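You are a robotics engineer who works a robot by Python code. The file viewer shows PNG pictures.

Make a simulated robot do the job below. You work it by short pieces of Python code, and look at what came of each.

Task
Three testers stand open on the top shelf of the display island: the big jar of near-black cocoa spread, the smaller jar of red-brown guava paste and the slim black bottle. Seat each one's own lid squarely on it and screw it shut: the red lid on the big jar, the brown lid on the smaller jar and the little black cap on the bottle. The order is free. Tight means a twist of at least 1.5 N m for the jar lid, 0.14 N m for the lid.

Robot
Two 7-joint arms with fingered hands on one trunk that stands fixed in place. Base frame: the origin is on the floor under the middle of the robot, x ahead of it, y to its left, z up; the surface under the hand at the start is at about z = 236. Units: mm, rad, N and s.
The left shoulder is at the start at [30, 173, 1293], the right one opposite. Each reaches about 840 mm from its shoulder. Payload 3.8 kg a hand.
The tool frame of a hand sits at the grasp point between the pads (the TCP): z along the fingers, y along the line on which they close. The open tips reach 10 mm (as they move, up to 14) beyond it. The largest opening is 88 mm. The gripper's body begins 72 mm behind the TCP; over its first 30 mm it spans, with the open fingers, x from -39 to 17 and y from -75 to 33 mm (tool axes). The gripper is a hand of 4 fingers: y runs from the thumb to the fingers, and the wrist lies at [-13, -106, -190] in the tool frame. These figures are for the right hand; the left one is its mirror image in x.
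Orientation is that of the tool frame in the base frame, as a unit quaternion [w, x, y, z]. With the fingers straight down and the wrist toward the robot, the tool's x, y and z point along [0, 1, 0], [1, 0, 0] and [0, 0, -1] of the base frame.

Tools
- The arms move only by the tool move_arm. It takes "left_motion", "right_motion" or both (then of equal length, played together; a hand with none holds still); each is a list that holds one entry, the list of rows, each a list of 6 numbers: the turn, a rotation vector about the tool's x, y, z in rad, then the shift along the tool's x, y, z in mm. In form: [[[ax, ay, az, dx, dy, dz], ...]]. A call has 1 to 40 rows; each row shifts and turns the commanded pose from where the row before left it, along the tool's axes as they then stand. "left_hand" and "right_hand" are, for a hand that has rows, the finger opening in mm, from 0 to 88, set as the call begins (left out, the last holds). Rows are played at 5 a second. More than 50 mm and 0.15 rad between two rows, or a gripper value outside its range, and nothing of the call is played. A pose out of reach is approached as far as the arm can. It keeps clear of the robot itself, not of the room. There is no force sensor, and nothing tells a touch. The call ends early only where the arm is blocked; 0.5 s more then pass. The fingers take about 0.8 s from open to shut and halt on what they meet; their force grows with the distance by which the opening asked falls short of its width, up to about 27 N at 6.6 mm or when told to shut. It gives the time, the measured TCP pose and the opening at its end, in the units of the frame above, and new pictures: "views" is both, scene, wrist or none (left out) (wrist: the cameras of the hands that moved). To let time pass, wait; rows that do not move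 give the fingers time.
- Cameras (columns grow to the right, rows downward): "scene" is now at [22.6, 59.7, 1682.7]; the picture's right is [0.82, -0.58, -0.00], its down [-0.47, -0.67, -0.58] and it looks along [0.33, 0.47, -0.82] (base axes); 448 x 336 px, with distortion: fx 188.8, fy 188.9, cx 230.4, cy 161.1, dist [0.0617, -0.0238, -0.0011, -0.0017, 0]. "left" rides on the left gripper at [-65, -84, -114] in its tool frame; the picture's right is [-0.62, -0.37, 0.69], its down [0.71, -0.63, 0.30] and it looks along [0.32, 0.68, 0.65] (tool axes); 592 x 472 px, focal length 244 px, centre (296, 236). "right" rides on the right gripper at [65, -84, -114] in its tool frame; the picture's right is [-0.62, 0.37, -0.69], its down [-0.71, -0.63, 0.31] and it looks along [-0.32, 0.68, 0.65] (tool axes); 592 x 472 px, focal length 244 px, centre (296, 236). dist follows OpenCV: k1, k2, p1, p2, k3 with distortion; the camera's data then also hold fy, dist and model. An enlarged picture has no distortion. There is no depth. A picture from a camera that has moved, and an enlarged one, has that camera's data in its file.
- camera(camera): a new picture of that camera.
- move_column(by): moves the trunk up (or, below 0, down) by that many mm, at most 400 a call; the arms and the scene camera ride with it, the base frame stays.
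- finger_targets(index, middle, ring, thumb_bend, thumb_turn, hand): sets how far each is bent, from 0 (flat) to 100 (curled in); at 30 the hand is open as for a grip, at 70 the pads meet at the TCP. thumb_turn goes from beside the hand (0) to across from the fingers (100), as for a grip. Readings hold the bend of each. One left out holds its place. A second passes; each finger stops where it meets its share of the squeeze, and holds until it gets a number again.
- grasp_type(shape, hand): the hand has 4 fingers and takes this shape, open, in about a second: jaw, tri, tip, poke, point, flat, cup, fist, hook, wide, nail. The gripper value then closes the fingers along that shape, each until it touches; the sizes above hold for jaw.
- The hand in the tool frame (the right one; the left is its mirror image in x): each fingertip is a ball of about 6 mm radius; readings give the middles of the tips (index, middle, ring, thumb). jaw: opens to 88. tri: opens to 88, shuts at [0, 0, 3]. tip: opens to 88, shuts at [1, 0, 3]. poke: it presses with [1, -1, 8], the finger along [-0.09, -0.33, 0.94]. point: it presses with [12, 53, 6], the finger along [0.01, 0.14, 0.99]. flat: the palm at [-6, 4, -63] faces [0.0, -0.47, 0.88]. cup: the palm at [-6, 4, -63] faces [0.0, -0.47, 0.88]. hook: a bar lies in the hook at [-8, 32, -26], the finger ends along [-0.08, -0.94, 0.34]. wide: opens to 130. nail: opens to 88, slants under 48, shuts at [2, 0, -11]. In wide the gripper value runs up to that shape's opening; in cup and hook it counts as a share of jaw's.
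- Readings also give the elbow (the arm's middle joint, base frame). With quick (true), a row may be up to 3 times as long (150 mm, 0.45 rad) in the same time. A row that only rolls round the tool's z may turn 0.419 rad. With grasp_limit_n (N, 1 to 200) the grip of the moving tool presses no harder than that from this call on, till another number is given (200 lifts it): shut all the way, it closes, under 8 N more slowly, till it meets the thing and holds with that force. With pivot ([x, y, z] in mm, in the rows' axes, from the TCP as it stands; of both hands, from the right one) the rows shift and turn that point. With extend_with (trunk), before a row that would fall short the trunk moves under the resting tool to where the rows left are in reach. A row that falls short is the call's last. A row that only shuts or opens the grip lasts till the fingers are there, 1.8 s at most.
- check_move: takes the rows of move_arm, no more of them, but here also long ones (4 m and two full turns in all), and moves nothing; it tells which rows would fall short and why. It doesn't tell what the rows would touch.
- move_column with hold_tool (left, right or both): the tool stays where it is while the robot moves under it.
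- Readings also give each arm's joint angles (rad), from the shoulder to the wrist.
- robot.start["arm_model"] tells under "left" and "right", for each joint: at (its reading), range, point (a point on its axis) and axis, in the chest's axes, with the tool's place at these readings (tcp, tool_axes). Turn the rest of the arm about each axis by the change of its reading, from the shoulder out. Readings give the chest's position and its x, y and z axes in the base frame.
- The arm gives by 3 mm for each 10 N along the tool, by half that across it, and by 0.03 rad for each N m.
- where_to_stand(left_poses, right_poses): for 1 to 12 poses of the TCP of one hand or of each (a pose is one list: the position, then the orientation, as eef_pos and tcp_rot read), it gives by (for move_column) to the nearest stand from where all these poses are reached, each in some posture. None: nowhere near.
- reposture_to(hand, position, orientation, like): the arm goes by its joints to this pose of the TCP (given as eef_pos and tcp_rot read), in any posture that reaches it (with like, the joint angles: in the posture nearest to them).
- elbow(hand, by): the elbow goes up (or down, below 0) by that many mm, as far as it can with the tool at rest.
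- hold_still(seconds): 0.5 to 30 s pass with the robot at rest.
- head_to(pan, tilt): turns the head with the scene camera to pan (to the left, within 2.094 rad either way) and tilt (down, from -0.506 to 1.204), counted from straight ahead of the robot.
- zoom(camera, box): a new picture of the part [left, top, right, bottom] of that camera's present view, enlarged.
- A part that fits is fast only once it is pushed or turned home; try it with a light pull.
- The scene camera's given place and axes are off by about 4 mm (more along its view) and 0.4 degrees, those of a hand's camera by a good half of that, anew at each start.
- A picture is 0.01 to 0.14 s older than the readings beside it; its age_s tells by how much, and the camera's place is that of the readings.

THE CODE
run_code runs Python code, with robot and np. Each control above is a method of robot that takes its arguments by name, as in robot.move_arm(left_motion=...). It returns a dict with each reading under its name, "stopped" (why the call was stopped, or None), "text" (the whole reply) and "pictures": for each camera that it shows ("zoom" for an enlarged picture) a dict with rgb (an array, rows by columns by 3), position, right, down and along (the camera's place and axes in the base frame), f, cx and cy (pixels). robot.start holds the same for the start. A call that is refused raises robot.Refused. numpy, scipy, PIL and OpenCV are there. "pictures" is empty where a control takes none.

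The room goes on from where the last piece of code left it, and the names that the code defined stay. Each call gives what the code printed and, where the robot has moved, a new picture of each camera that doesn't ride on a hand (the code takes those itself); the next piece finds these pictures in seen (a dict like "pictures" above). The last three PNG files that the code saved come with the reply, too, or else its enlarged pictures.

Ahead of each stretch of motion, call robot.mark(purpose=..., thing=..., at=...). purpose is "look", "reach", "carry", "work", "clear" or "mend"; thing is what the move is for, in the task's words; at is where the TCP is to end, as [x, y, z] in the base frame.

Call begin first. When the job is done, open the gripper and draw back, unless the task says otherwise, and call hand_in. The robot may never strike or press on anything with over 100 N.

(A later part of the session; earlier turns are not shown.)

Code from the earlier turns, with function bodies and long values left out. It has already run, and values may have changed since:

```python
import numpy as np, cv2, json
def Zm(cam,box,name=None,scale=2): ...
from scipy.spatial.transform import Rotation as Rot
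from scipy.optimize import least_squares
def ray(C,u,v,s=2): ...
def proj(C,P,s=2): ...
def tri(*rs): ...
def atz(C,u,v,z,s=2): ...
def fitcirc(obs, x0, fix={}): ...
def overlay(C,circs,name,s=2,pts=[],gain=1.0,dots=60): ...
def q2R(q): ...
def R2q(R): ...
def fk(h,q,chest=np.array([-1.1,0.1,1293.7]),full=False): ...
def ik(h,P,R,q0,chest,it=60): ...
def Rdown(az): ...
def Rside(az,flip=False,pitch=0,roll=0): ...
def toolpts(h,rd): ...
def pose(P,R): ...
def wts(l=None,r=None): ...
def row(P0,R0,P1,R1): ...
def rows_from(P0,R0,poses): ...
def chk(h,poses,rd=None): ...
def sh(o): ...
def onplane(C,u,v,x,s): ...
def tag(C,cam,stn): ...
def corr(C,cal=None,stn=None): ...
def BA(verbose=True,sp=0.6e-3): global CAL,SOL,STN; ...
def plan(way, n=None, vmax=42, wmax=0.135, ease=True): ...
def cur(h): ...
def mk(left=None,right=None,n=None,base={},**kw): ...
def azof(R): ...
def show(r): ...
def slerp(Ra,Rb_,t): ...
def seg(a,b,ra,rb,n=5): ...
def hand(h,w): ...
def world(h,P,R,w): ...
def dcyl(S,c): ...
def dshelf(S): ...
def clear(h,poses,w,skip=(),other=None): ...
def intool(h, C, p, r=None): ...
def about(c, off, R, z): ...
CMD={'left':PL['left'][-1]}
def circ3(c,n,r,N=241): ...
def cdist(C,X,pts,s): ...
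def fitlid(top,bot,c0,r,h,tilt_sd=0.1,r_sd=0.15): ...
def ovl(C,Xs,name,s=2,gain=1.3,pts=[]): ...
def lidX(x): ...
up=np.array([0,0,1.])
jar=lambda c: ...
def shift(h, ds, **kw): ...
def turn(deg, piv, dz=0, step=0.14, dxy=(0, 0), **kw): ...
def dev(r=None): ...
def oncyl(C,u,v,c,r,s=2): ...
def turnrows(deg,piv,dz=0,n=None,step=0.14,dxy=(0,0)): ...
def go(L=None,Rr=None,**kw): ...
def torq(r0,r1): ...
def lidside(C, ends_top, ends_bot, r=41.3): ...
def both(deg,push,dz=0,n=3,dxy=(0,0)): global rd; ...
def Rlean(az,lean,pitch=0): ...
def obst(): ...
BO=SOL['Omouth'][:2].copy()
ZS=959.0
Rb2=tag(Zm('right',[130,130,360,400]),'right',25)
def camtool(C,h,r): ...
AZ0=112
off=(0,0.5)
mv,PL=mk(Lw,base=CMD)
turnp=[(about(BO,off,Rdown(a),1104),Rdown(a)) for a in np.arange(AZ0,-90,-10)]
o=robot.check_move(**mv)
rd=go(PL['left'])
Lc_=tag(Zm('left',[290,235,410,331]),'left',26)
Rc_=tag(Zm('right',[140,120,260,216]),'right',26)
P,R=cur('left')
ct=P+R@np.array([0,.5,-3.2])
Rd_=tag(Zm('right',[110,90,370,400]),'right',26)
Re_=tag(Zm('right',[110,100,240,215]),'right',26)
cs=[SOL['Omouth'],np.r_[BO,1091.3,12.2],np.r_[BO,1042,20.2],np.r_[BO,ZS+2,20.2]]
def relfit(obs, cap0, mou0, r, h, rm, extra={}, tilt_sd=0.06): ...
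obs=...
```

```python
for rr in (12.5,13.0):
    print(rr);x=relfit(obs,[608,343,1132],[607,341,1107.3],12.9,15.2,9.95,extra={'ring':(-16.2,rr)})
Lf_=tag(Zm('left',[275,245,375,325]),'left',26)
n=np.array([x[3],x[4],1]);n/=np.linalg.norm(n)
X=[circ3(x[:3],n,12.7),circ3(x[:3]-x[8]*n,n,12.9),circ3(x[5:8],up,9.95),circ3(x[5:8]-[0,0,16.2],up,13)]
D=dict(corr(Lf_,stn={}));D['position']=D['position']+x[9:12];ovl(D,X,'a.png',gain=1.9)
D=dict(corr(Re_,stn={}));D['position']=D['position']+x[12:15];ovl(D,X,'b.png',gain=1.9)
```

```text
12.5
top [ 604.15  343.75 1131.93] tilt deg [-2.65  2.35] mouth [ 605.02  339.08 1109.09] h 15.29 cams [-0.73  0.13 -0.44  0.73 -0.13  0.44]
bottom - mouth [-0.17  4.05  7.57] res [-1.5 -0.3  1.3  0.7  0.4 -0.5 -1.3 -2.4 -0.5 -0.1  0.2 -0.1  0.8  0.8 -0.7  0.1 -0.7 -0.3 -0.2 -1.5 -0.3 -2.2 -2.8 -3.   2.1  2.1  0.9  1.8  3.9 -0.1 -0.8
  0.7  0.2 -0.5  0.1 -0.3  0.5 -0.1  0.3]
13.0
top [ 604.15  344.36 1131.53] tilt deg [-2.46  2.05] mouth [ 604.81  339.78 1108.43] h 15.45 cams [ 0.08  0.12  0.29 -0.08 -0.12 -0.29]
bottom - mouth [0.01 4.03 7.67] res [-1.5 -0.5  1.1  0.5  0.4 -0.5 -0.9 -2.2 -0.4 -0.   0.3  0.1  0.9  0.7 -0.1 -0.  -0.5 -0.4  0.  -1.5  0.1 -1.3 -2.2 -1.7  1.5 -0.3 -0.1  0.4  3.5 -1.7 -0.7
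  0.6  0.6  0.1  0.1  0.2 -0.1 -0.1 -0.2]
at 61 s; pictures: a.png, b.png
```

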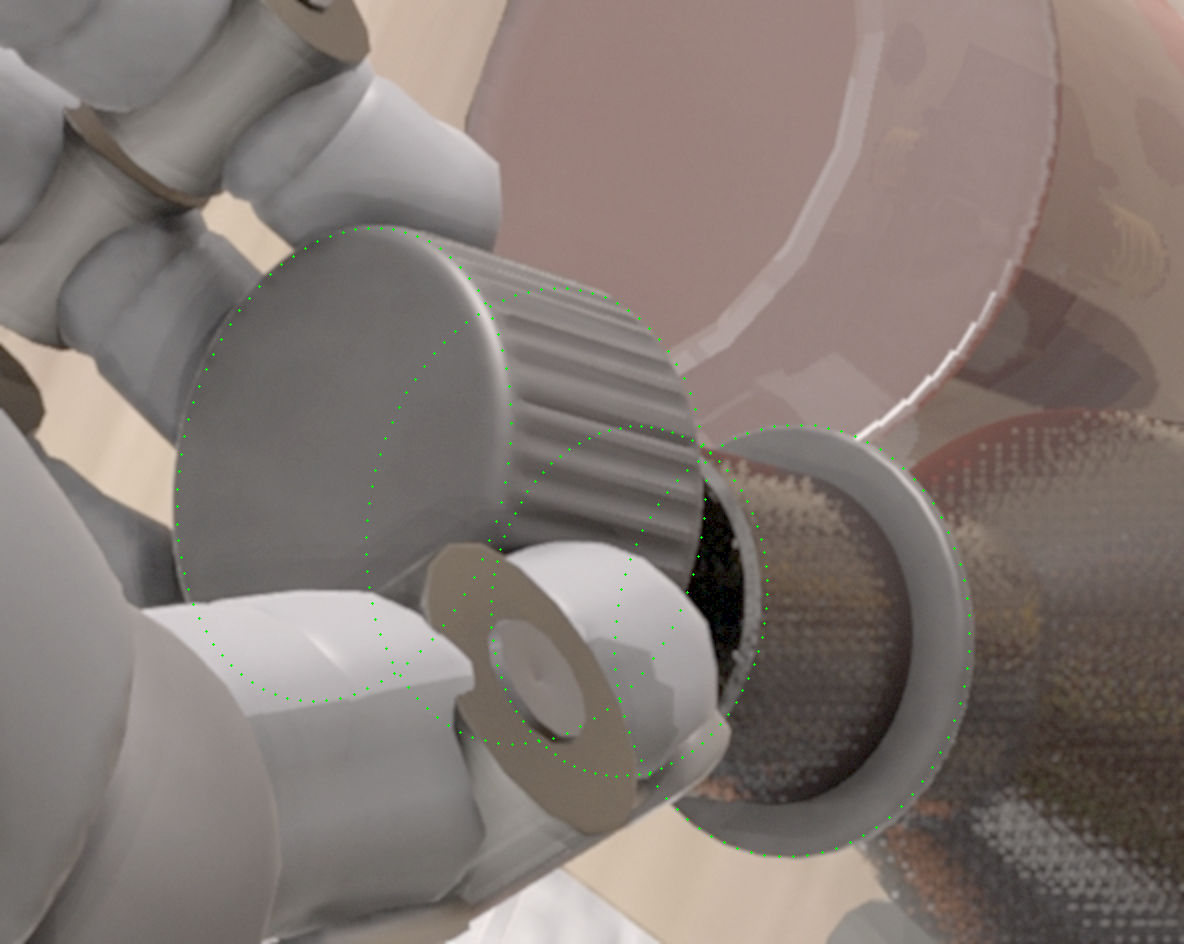

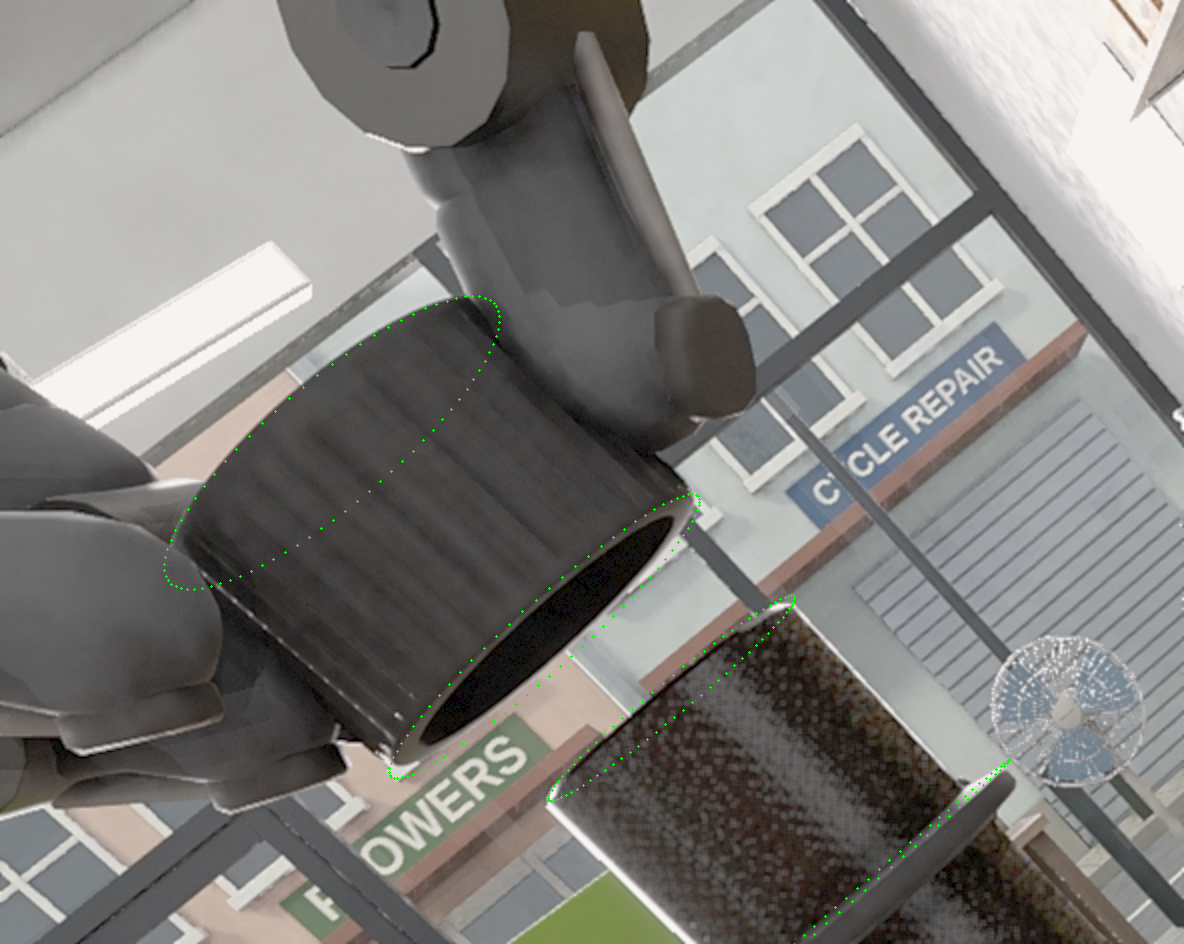

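```python
CT={'left':np.array([-64.4,-81.4,-113.3]),'right':np.array([64.2,-81.4,-113.5])}
def tool_from_cam(C,p,r,dcam=0):
    h=C['cam'];P,R=toolpts(h,r);return CT[h]+R.T@(p-(np.array(C['position'])+dcam))
n=np.array([x[3],x[4],1]);n/=np.linalg.norm(n)
capb=tool_from_cam(Lc_,x[:3]-x[8]*n,rd,x[9:12]);print('cap bottom in tool',capb,'top',tool_from_cam(Lc_,x[:3],rd,x[9:12]))
Pl,Rl=CMD['left']
fix=Rot.from_rotvec(np.cross(n,up)*0.85).as_matrix()
R1_=Rot.from_euler('z',-11,degrees=True).as_matrix()@fix@Rl
b0=Pl+Rl@capb;b1=b0+np.array([0,-3.3,-5.3])
LA=[]
for t in (.5,1):
    Rt_=slerp(Rl,R1_,t);LA.append((b0+(b1-b0)*t-Rt_@capb,Rt_))
o=robot.check_move(left_motion=[rows_from(Pl,Rl,LA+[(LA[-1][0]-[0,0,16],R1_)])]);print(sh(o))
if o['text'].startswith('every'):
    rd=go(LA);show(rd);dev()
    Lg_=tag(Zm('left',[275,245,375,325]),'left',27);Rg_=tag(Zm('right',[130,120,240,215]),'right',27)
    ovl(Lg_,[],'a.png',gain=1.9);ovl(Rg_,[],'b.png',gain=1.9)
```

```text
cap bottom in tool [ 3.57  3.84 14.72] top [ 3.97  4.58 -0.7 ]
['every row is in reach']
t 62.3 stopped None chest [1.4, -0.2, 1162.6]
left [ 609.2  339.  1124.8] yaz 98.8 z [-0.025, 0.032, -0.999] w 16.0 bend [63.0, 62.0, 68.0, 62.0, 100.0] q [0.29, 1.134, 1.058, 0.677, -1.915, 1.957, 1.792] elb [325.6, 269.6, 1257.2]
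right [ 607.   337.4 1030.1] yaz -10.0 z [0.174, 0.985, -0.001] w 29.9 bend [57.0, 57.0, 56.0, 55.0, 100.0] q [-0.801, 1.597, -0.487, 1.023, -0.037, -0.799, 1.827] elb [267.0, 48.4, 1202.3]
["left joints allow a turn about the tool's z of: [2.793, 0.0]"]
left meas-cmd [0.67 3.84 2.36] rot(mrad) [ -5.56  -4.05 -37.82] | fk-cmd [1.27 3.46 2.89] [ -5.2   -2.57 -35.85]
right meas-ref [-0.31 -0.46  0.1 ] rot(mrad) [-1.08 -0.91 -0.63]
at 62 s; pictures: scene, a.png, b.png
```

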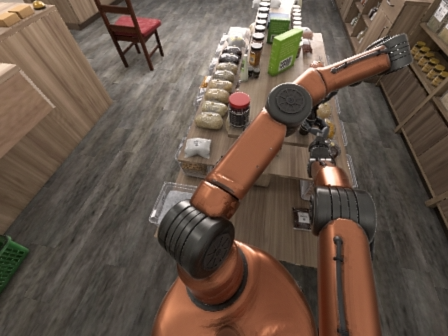

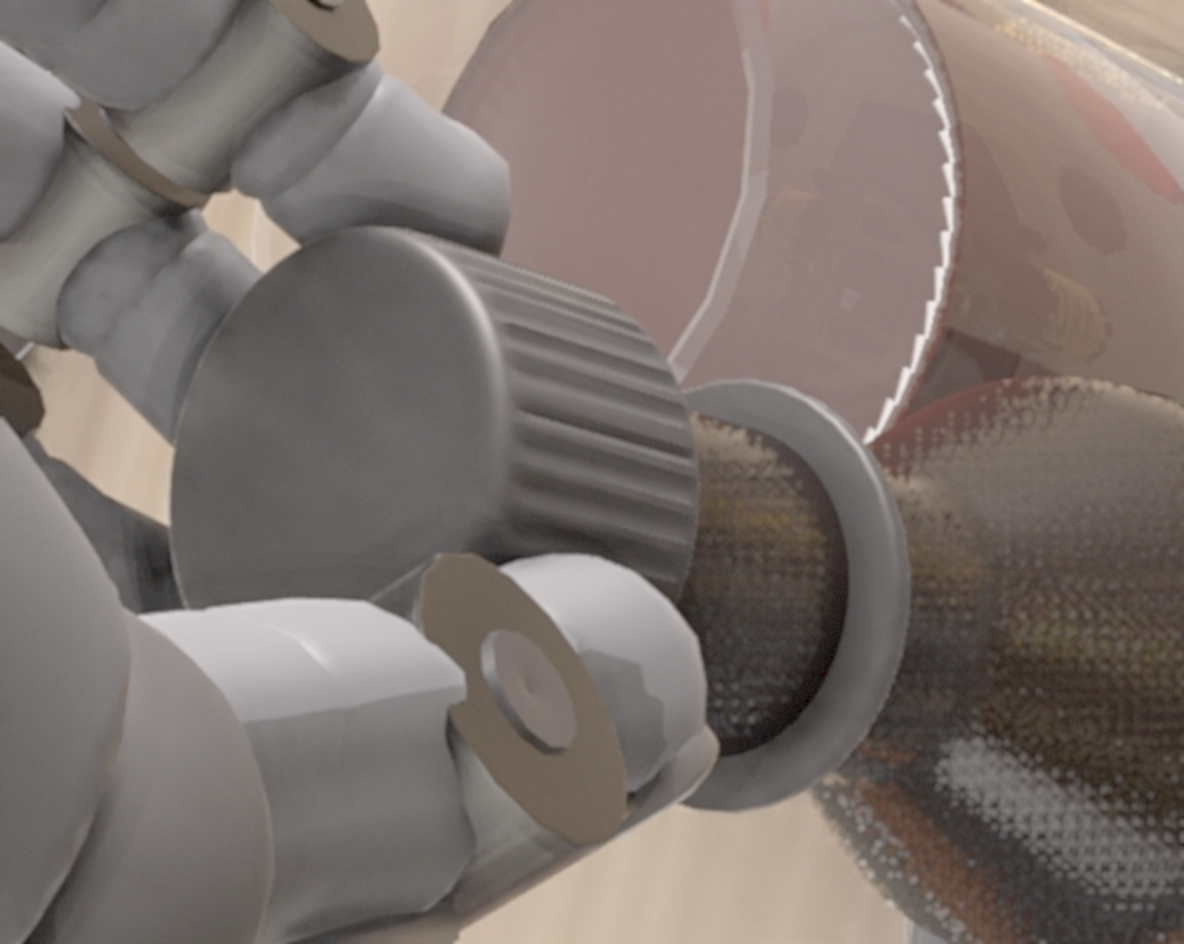

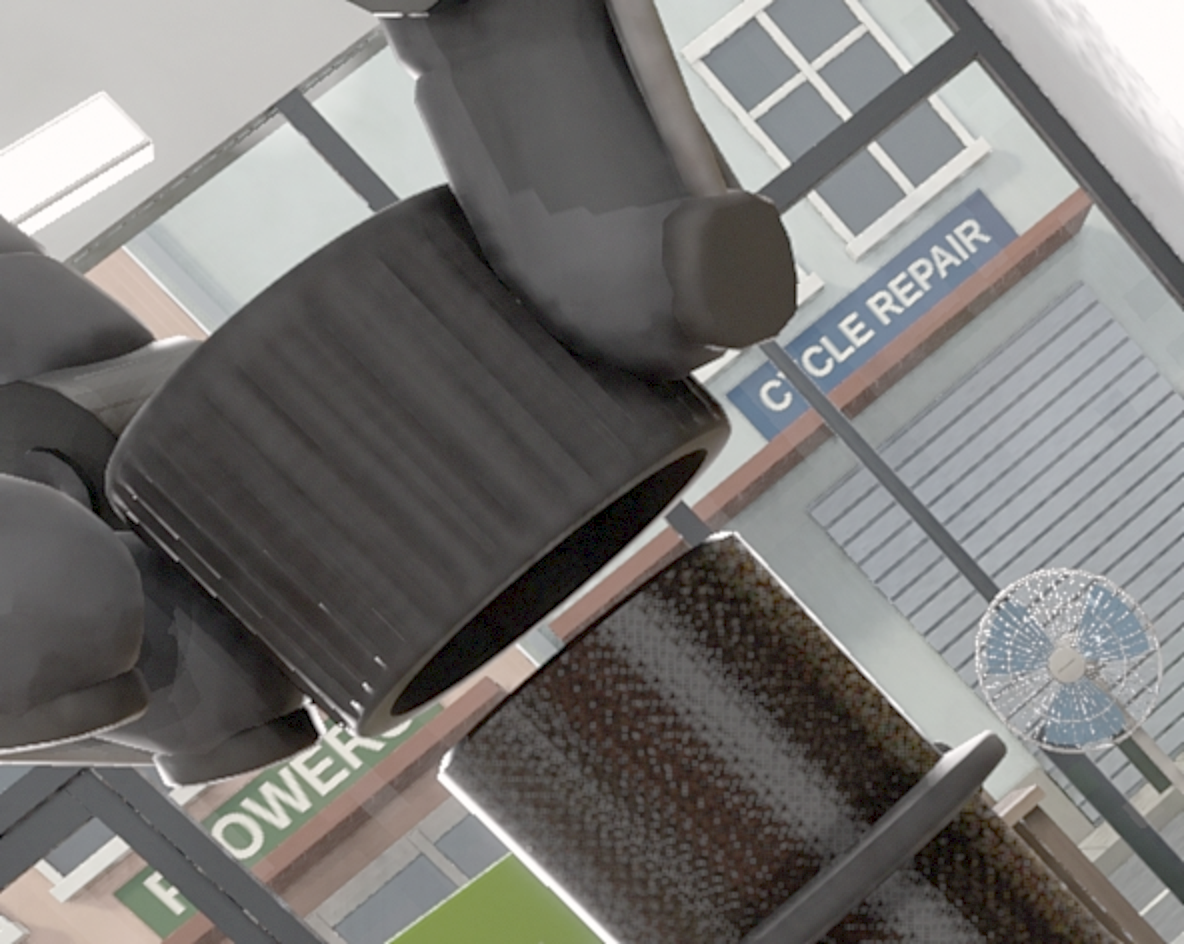

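```python
CMD['left']=(CMD['left'][0]+[0.2,2.2,1.0],Rot.from_rotvec([0,0,-0.040]).as_matrix()@CMD['left'][1])
obs=[(Rg_,{'top':[(106,478),(448,186),(270,287),(170,380),(370,213)],'bot':[(362,735),(730,428),(575,595),(540,545)],'rim':[(439,770),(735,534),(580,630)]}),
(Lg_,{'top':[(385,226),(510,430),(171,500),(470,290),(235,305),(497,520)],'bot':[(698,480),(660,350),(688,580),(610,297)],'ring':[(910,580),(745,379),(730,810),(862,440),(850,755)]})]
x=relfit(obs,[605,340,1126],[605,339.5,1108],12.9,15.3,9.95,extra={'ring':(-16.2,13.0)})
print('cap bottom in tool',tool_from_cam(Lg_,x[:3]-[0,0,x[8]],rd,x[9:12]))
```

```text
top [ 607.56  341.8  1127.9 ] tilt deg [-0.37 -0.22] mouth [ 606.02  341.32 1108.39] h 15.28 cams [-0.22 -0.12  0.35  0.22  0.12 -0.35]
bottom - mouth [1.64 0.54 4.23] res [-0.9 -0.2  0.6 -0.4  2.6 -0.6 -0.4  1.1 -1.8  0.9  0.   0.1  0.8  0.6 -0.3 -0.9  0.1  0.6 -1.6 -1.4 -0.3  0.5  0.8 -0.  -1.  -0.5  1.6 -0.1 -0.1 -0.1 -0.1
 -0.1  0.2  0.1  0.1 -0.2]
cap bottom in tool [ 3.2   3.12 12.84]
at 62 s; pictures: none, as the robot has not moved
```

```python
robot.mark(purpose='carry',thing='little black cap',at=[607.6,338.5,1109])
rd=shift('left',[(-1.6,-0.5,-1.5),(0,0,-4),(0,0,-5),(0,0,-5)]);show(rd);dev();print(rd['left_fingertips'])
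Lh_=tag(Zm('left',[275,245,375,325]),'left',28);Rh_=tag(Zm('right',[130,140,260,250]),'right',28)
ovl(Lh_,[],'a.png',gain=1.9);ovl(Rh_,[],'b.png',gain=1.9)
```

```text
t 63.6 stopped None chest [1.2, -0.3, 1162.8]
left [ 608.4  338.9 1109.2] yaz 99.2 z [-0.023, 0.034, -0.999] w 16.1 bend [63.0, 62.0, 68.0, 62.0, 100.0] q [0.302, 1.101, 0.937, 0.752, -1.782, 1.906, 1.862] elb [323.5, 275.7, 1260.5]
right [ 606.9  337.  1029.9] yaz -10.0 z [0.174, 0.985, -0.001] w 29.2 bend [58.0, 57.0, 57.0, 55.0, 100.0] q [-0.801, 1.599, -0.487, 1.023, -0.037, -0.801, 1.827] elb [267.0, 48.4, 1202.3]
["left joints allow a turn about the tool's z of: [2.793, -0.175]"]
left meas-cmd [1.27 2.04 1.26] rot(mrad) [-3.42 -5.9   8.09] | fk-cmd [0.6  0.65 2.54] [-4.2  -3.98  5.04]
right meas-ref [-0.41 -0.86 -0.1 ] rot(mrad) [-1.08 -0.91 -0.63]
[[-6.3, 14.3, 2.9], [9.9, 15.3, 3.8], [23.1, 9.3, -0.4], [0.1, -15.3, 2.6]]
at 64 s; pictures: scene, a.png, b.png
```

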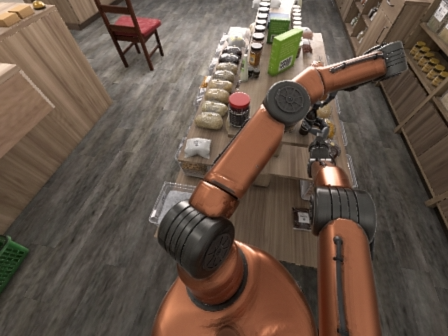

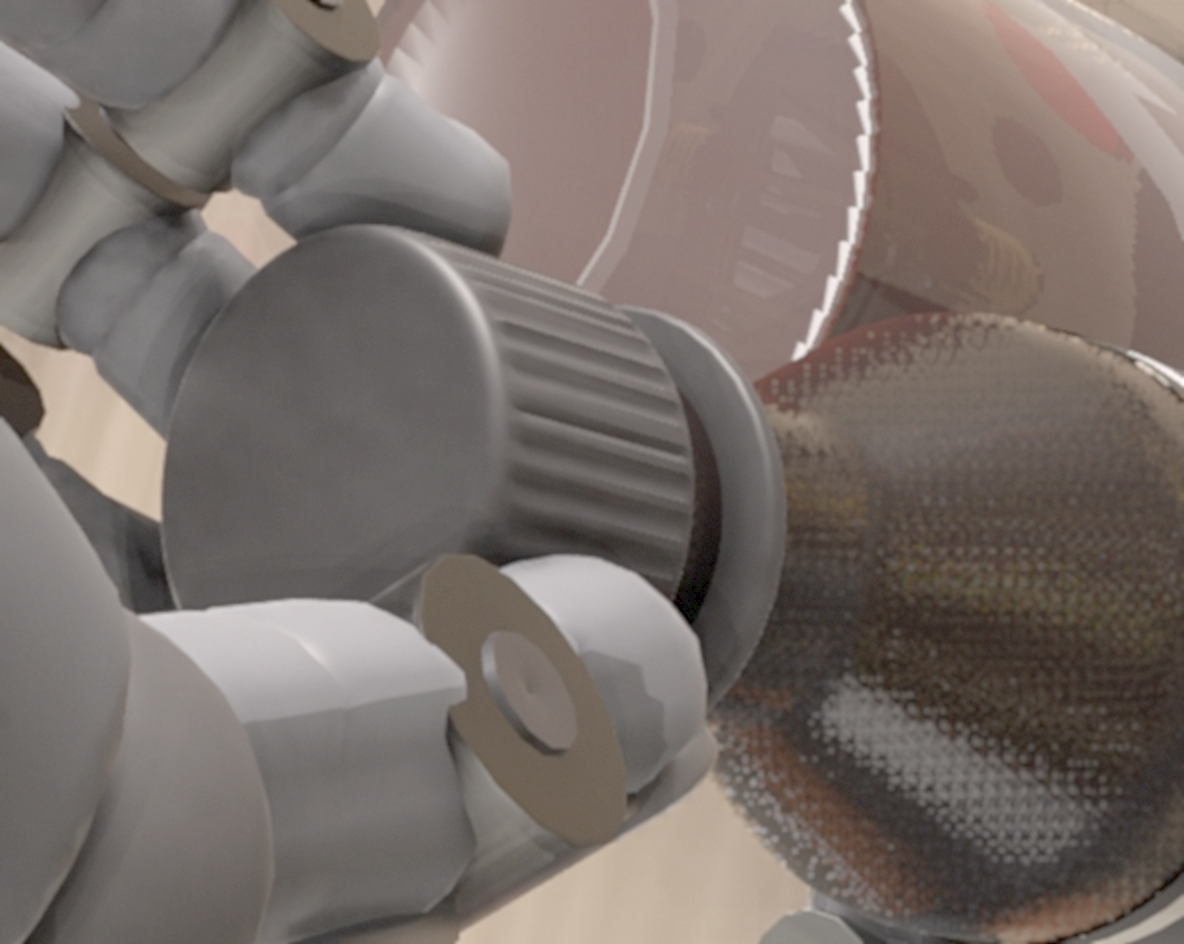

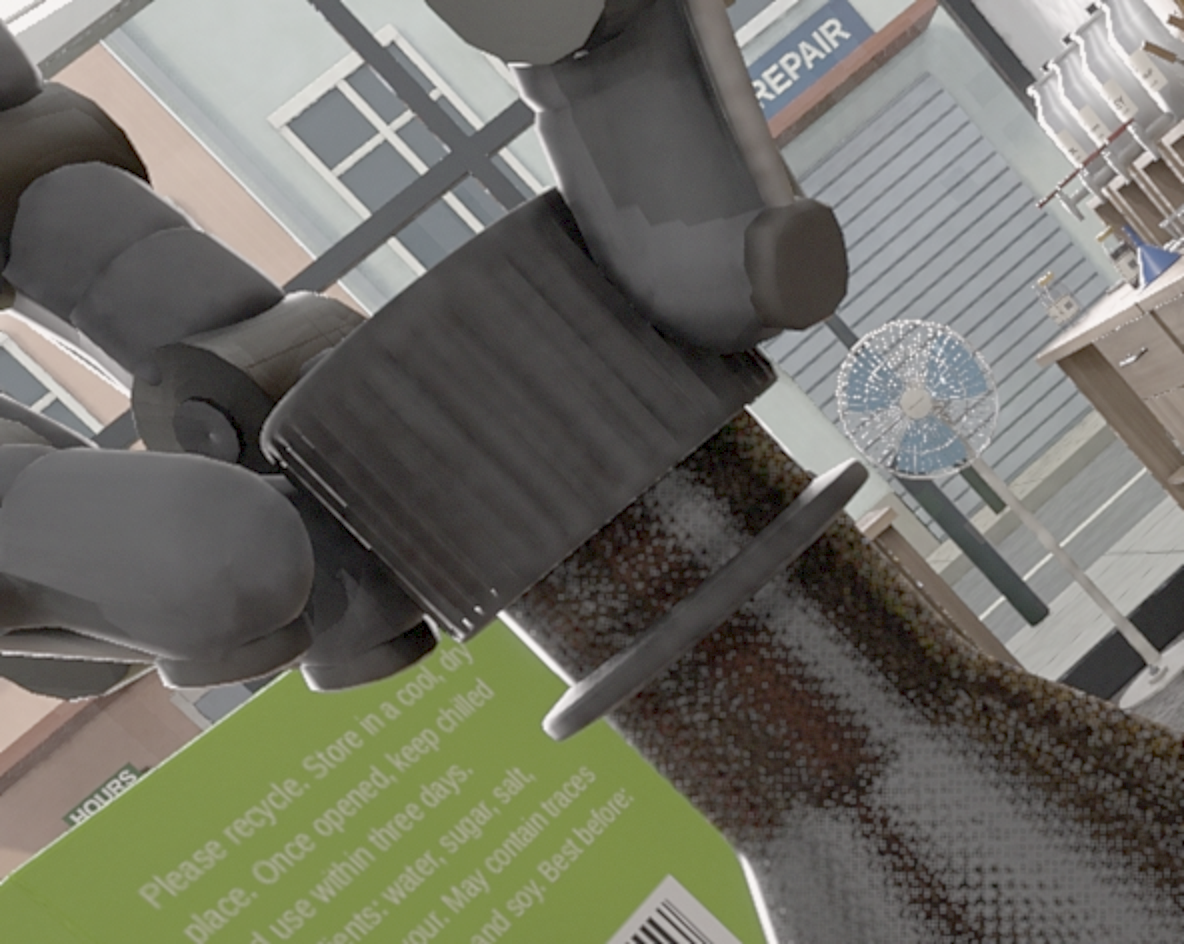

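```python
PIV=(1.5,1.0,5.0)
sv=CMD['left'];lr=turnrows(158,PIV,dz=-1.8,step=0.146)
o=robot.check_move(left_motion=[lr]);print(len(lr),sh(o))
if not o['text'].startswith('every'): CMD['left']=sv
else:
    robot.mark(purpose='work',thing='little black cap',at=CMD['left'][0].tolist())
    rd=robot.move_arm(left_motion=[lr]);show(rd);dev();print(rd['left_fingertips'],rd['right_fingertips'])
    Li_=tag(Zm('left',[275,245,375,325]),'left',29);Ri_=tag(Zm('right',[130,140,260,250]),'right',29)
    ovl(Li_,[],'a.png',gain=1.9);ovl(Ri_,[],'b.png',gain=1.9);ovl(Zm('right',[110,90,370,400]),[],'c.png',s=1,gain=1.6)
```

```text
19 ['every row is in reach']
t 67.9 stopped None chest [0.8, 1.2, 1163.8]
left [ 602.7  338.3 1107.6] yaz -59.2 z [0.044, -0.038, -0.998] w 16.5 bend [64.0, 63.0, 68.0, 62.0, 100.0] q [0.784, 1.173, 1.546, 0.78, -1.025, 1.468, -1.052] elb [267.8, 391.6, 1214.8]
right [ 607.1  337.1 1029.9] yaz -10.2 z [0.176, 0.984, -0.001] w 29.1 bend [58.0, 57.0, 57.0, 55.0, 100.0] q [-0.799, 1.602, -0.485, 1.019, -0.035, -0.799, 1.826] elb [267.0, 48.4, 1202.3]
["left joints allow a turn about the tool's z of: [0.175, -2.967]"]
left meas-cmd [-0.66  0.28  1.46] rot(mrad) [-13.35  -2.98   2.27] | fk-cmd [-0.18  2.03  0.58] [-11.83  -1.88   2.51]
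right meas-ref [-0.21 -0.76 -0.1 ] rot(mrad) [-0.91  1.08 -2.62]
[[-4.6, 13.0, 3.1], [9.8, 13.2, 3.5], [23.1, 9.3, -0.4], [0.0, -15.5, 3.1]] [[5.1, 19.6, 3.0], [-8.5, 20.3, 4.7], [-23.7, 21.2, -0.3], [0.1, -26.2, 3.1]]
at 68 s; pictures: scene, a.png, b.png, c.png
```

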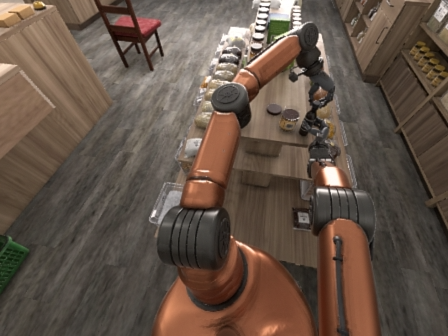

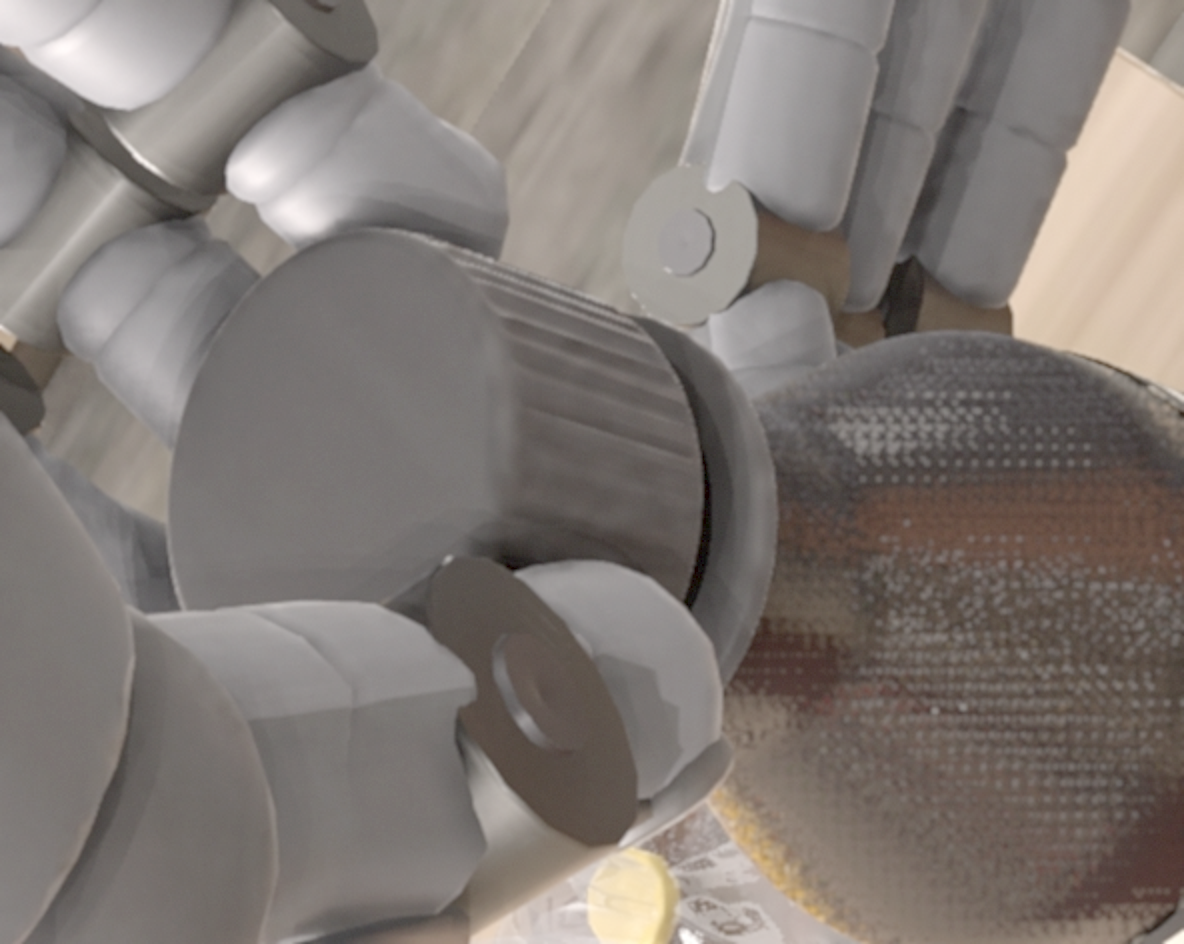

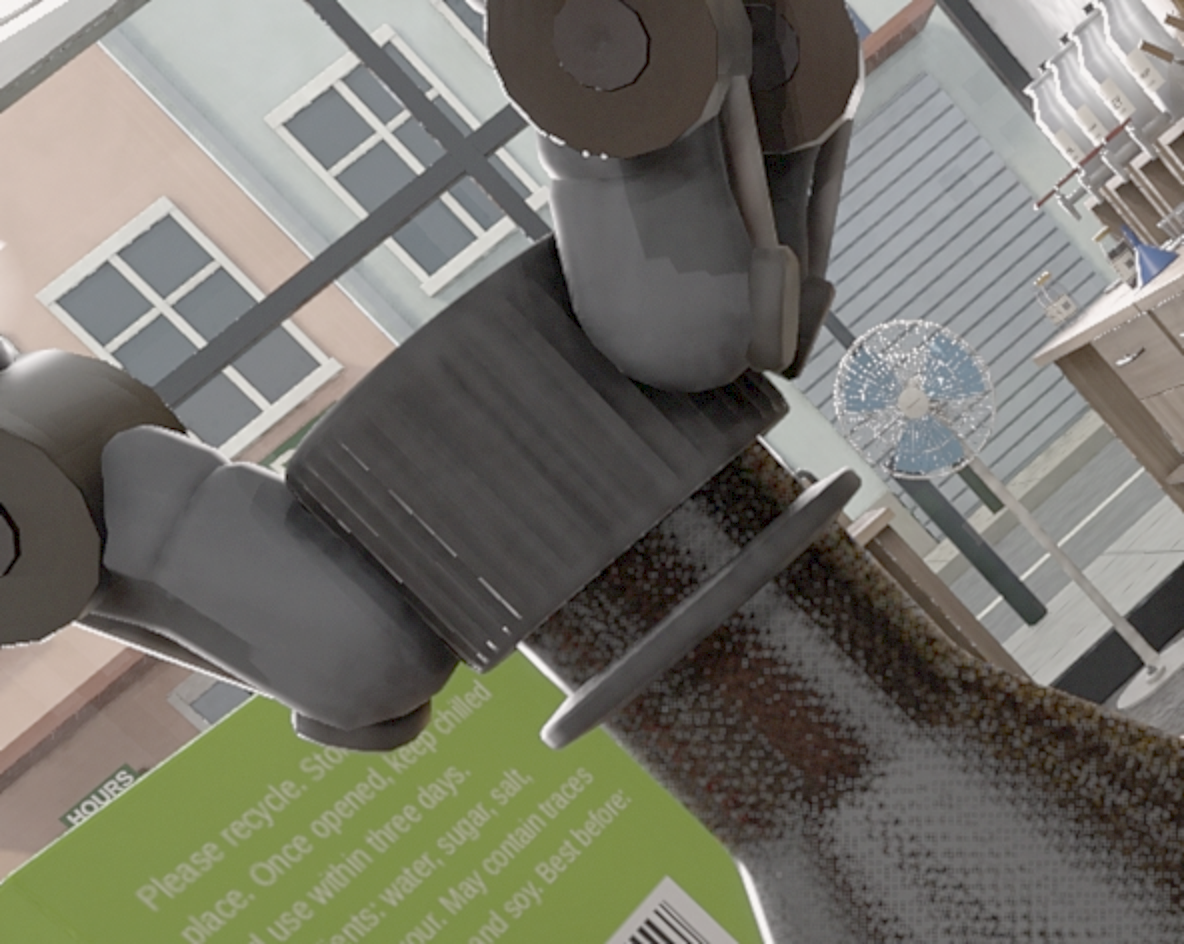

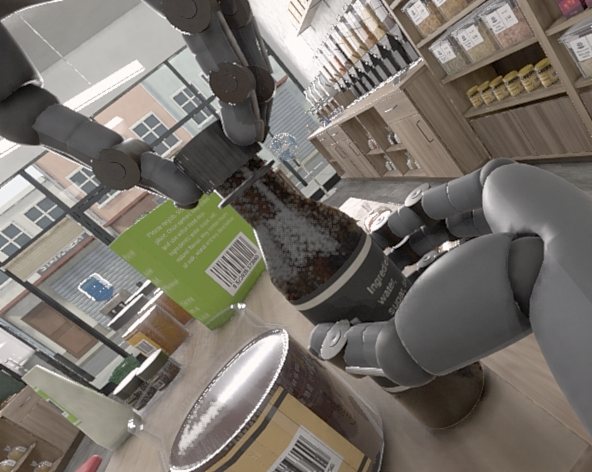

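```python
def rewind(az_to,c,z,off,opening,maxroll=0.36):
    P0,R0=CMD['left'];tot=np.radians(az_to-azof(R0))-0.12
    w=np.r_[0.5,np.ones(max(1,int(np.ceil(tot/maxroll-0.5))))];w=w/w.sum()*tot
    rows=[[0.]*6]+[[0,0,-float(a),0,0,0] for a in w]
    R1=R0@Rot.from_rotvec([0,0,-tot]).as_matrix()
    Re=Rdown(az_to);Pe=about(c,off,Re,z)
    rows+=[row(P0,R1,Pe,Re)]
    o=robot.check_move(left_motion=[rows]);assert o['text'].startswith('every'),o['text']
    CMD['left']=(Pe,Re)
    return robot.move_arm(left_motion=[rows],left_hand=opening)
cb=(CMD['left'][0]+CMD['left'][1]@np.array(PIV))[:2];print(cb,CMD['left'][0])
robot.mark(purpose='work',thing='little black cap',at=[*cb.tolist(),1107])
rd=rewind(102,cb,1106.0,(1.5,0.8),44);show(rd);dev()
Lj=tag(Zm('left',[260,215,400,365]),'left',30);Rj_=tag(Zm('right',[130,140,260,250]),'right',30)
P,R=cur('left');ct=P+R@np.array([1.5,.8,-3.5])
overlay(corr(Lj),[np.r_[ct,12.9],np.r_[ct[:2],ct[2]-15.2,12.9]],'a.png',gain=1.8,dots=40);ovl(Rj_,[],'b.png',gain=1.9)
```

```text
[605.36 337.81] [ 603.36  338.02 1106.14]
t 71.8 stopped None chest [0.3, 0.4, 1162.3]
left [ 608.1  338.2 1104.4] yaz 101.9 z [-0.004, -0.004, -1.0] w 44.3 bend [51.0, 50.0, 50.0, 49.0, 100.0] q [0.199, 1.03, 0.55, 0.716, -1.414, 1.773, 1.899] elb [319.0, 259.6, 1284.2]
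right [ 607.2  337.4 1030. ] yaz -10.0 z [0.174, 0.985, -0.001] w 29.1 bend [58.0, 57.0, 57.0, 55.0, 100.0] q [-0.801, 1.599, -0.485, 1.021, -0.037, -0.799, 1.827] elb [267.0, 48.4, 1202.3]
["left joints allow a turn about the tool's z of: [2.793, -0.175]"]
left meas-cmd [ 1.11  0.86 -1.6 ] rot(mrad) [-4.39  3.56 -1.15] | fk-cmd [ 0.54  0.55 -1.22] [-4.09  4.89 -1.23]
right meas-ref [-0.11 -0.46  0.  ] rot(mrad) [-1.08 -0.91 -0.63]
at 72 s; pictures: scene, a.png, b.png
```

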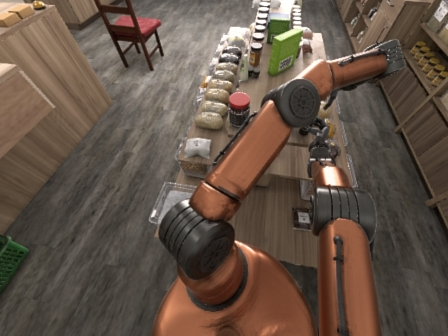

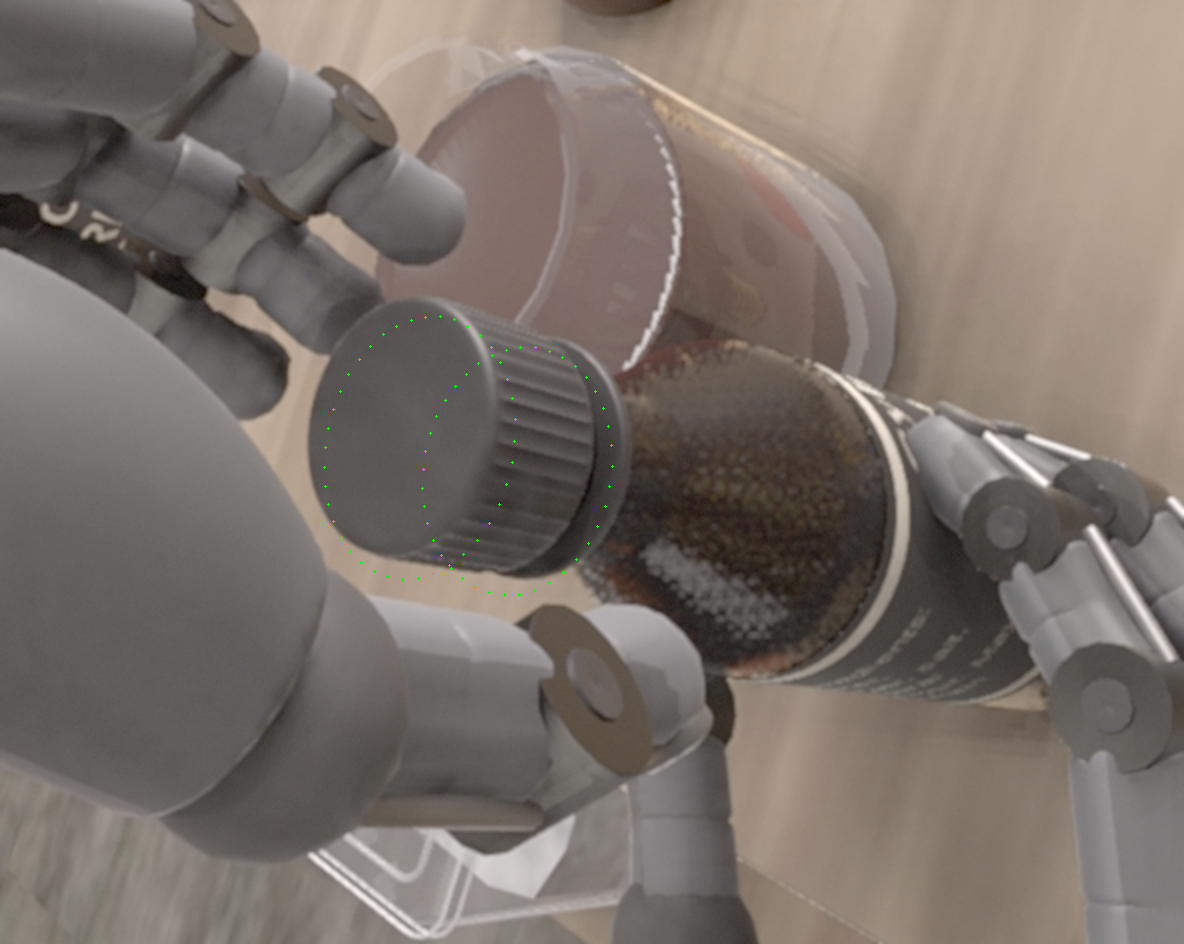

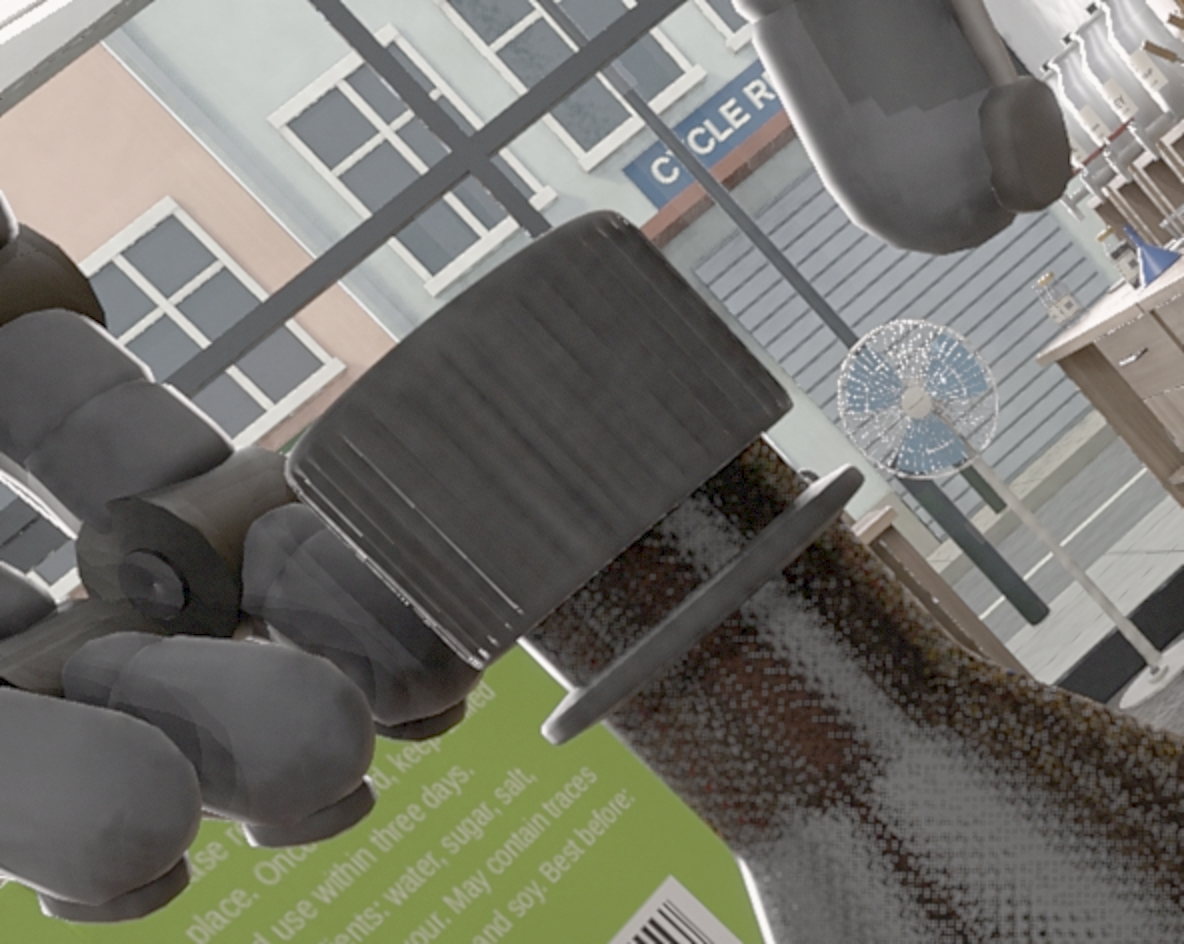

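```python
Pl,Rl=CMD['left']
rd=go([(Pl+Rl@np.array([-.7,.7,-2.3]),Rl)])
rd=robot.move_arm(left_motion=[[[0]*6]],left_hand=0,grasp_limit_n=18);print(rd['time'],rd['left_grip_width'],rd['left_fingertips']);dev()
PIV=(1.4,0.9,5.0)
sv=CMD['left'];lr=turnrows(160,PIV,dz=-2.0,step=0.146)
o=robot.check_move(left_motion=[lr]);print(len(lr),sh(o))
if not o['text'].startswith('every') or rd['left_grip_width']>22: CMD['left']=sv
else:
    rd=robot.move_arm(left_motion=[lr]);show(rd);dev();print(rd['left_fingertips'],rd['right_fingertips'])
    Lk_=tag(Zm('left',[275,245,375,325]),'left',31);Rk_=tag(Zm('right',[130,140,260,250]),'right',31)
    ovl(Lk_,[],'a.png',gain=1.9);ovl(Rk_,[],'b.png',gain=1.9);ovl(Zm('right',[110,90,370,400]),[],'c.png',s=1,gain=1.6)
```

```text
74.0 18.3 [[-5.3, 14.8, 2.9], [8.9, 16.1, 3.6], [22.1, 9.7, 0.1], [0.3, -16.0, 2.5]]
left meas-cmd [ 0.57  1.13 -0.3 ] rot(mrad) [-6.38  3.35 -3.14] | fk-cmd [-0.06  1.26 -0.43] [-3.72  3.78 -1.13]
right meas-ref [-0.11 -0.56  0.1 ] rot(mrad) [ 1.08  0.91 -0.63]
20 ['every row is in reach']
t 78.5 stopped None chest [0.1, 0.5, 1162.8]
left [ 605.7  339.5 1106.6] yaz -57.7 z [-0.001, -0.004, -1.0] w 17.1 bend [63.0, 63.0, 67.0, 63.0, 98.0] q [0.724, 1.107, 1.349, 0.719, -0.888, 1.447, -1.065] elb [269.8, 378.0, 1232.4]
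right [ 607.5  337.3 1030. ] yaz -10.6 z [0.183, 0.983, -0.002] w 29.3 bend [58.0, 58.0, 58.0, 55.0, 100.0] q [-0.805, 1.599, -0.485, 1.023, -0.019, -0.796, 1.815] elb [263.8, 46.3, 1201.3]
["left joints allow a turn about the tool's z of: [0.0, -2.967]"]
left meas-cmd [1.39 0.72 0.3 ] rot(mrad) [-4.39  0.82  4.68] | fk-cmd [0.83 0.63 0.07] [-3.85 -1.65  5.99]
right meas-ref [ 0.19 -0.56  0.  ] rot(mrad) [-1.82  2.17 -9.68]
[[-3.4, 13.7, 2.7], [8.5, 13.6, 2.0], [22.1, 9.7, 0.1], [-5.8, -13.5, 2.7]] [[4.2, 19.3, 2.7], [-10.0, 18.3, 2.5], [-23.5, 20.4, 0.5], [0.7, -26.0, 2.5]]
at 78 s; pictures: scene, a.png, b.png, c.png
```

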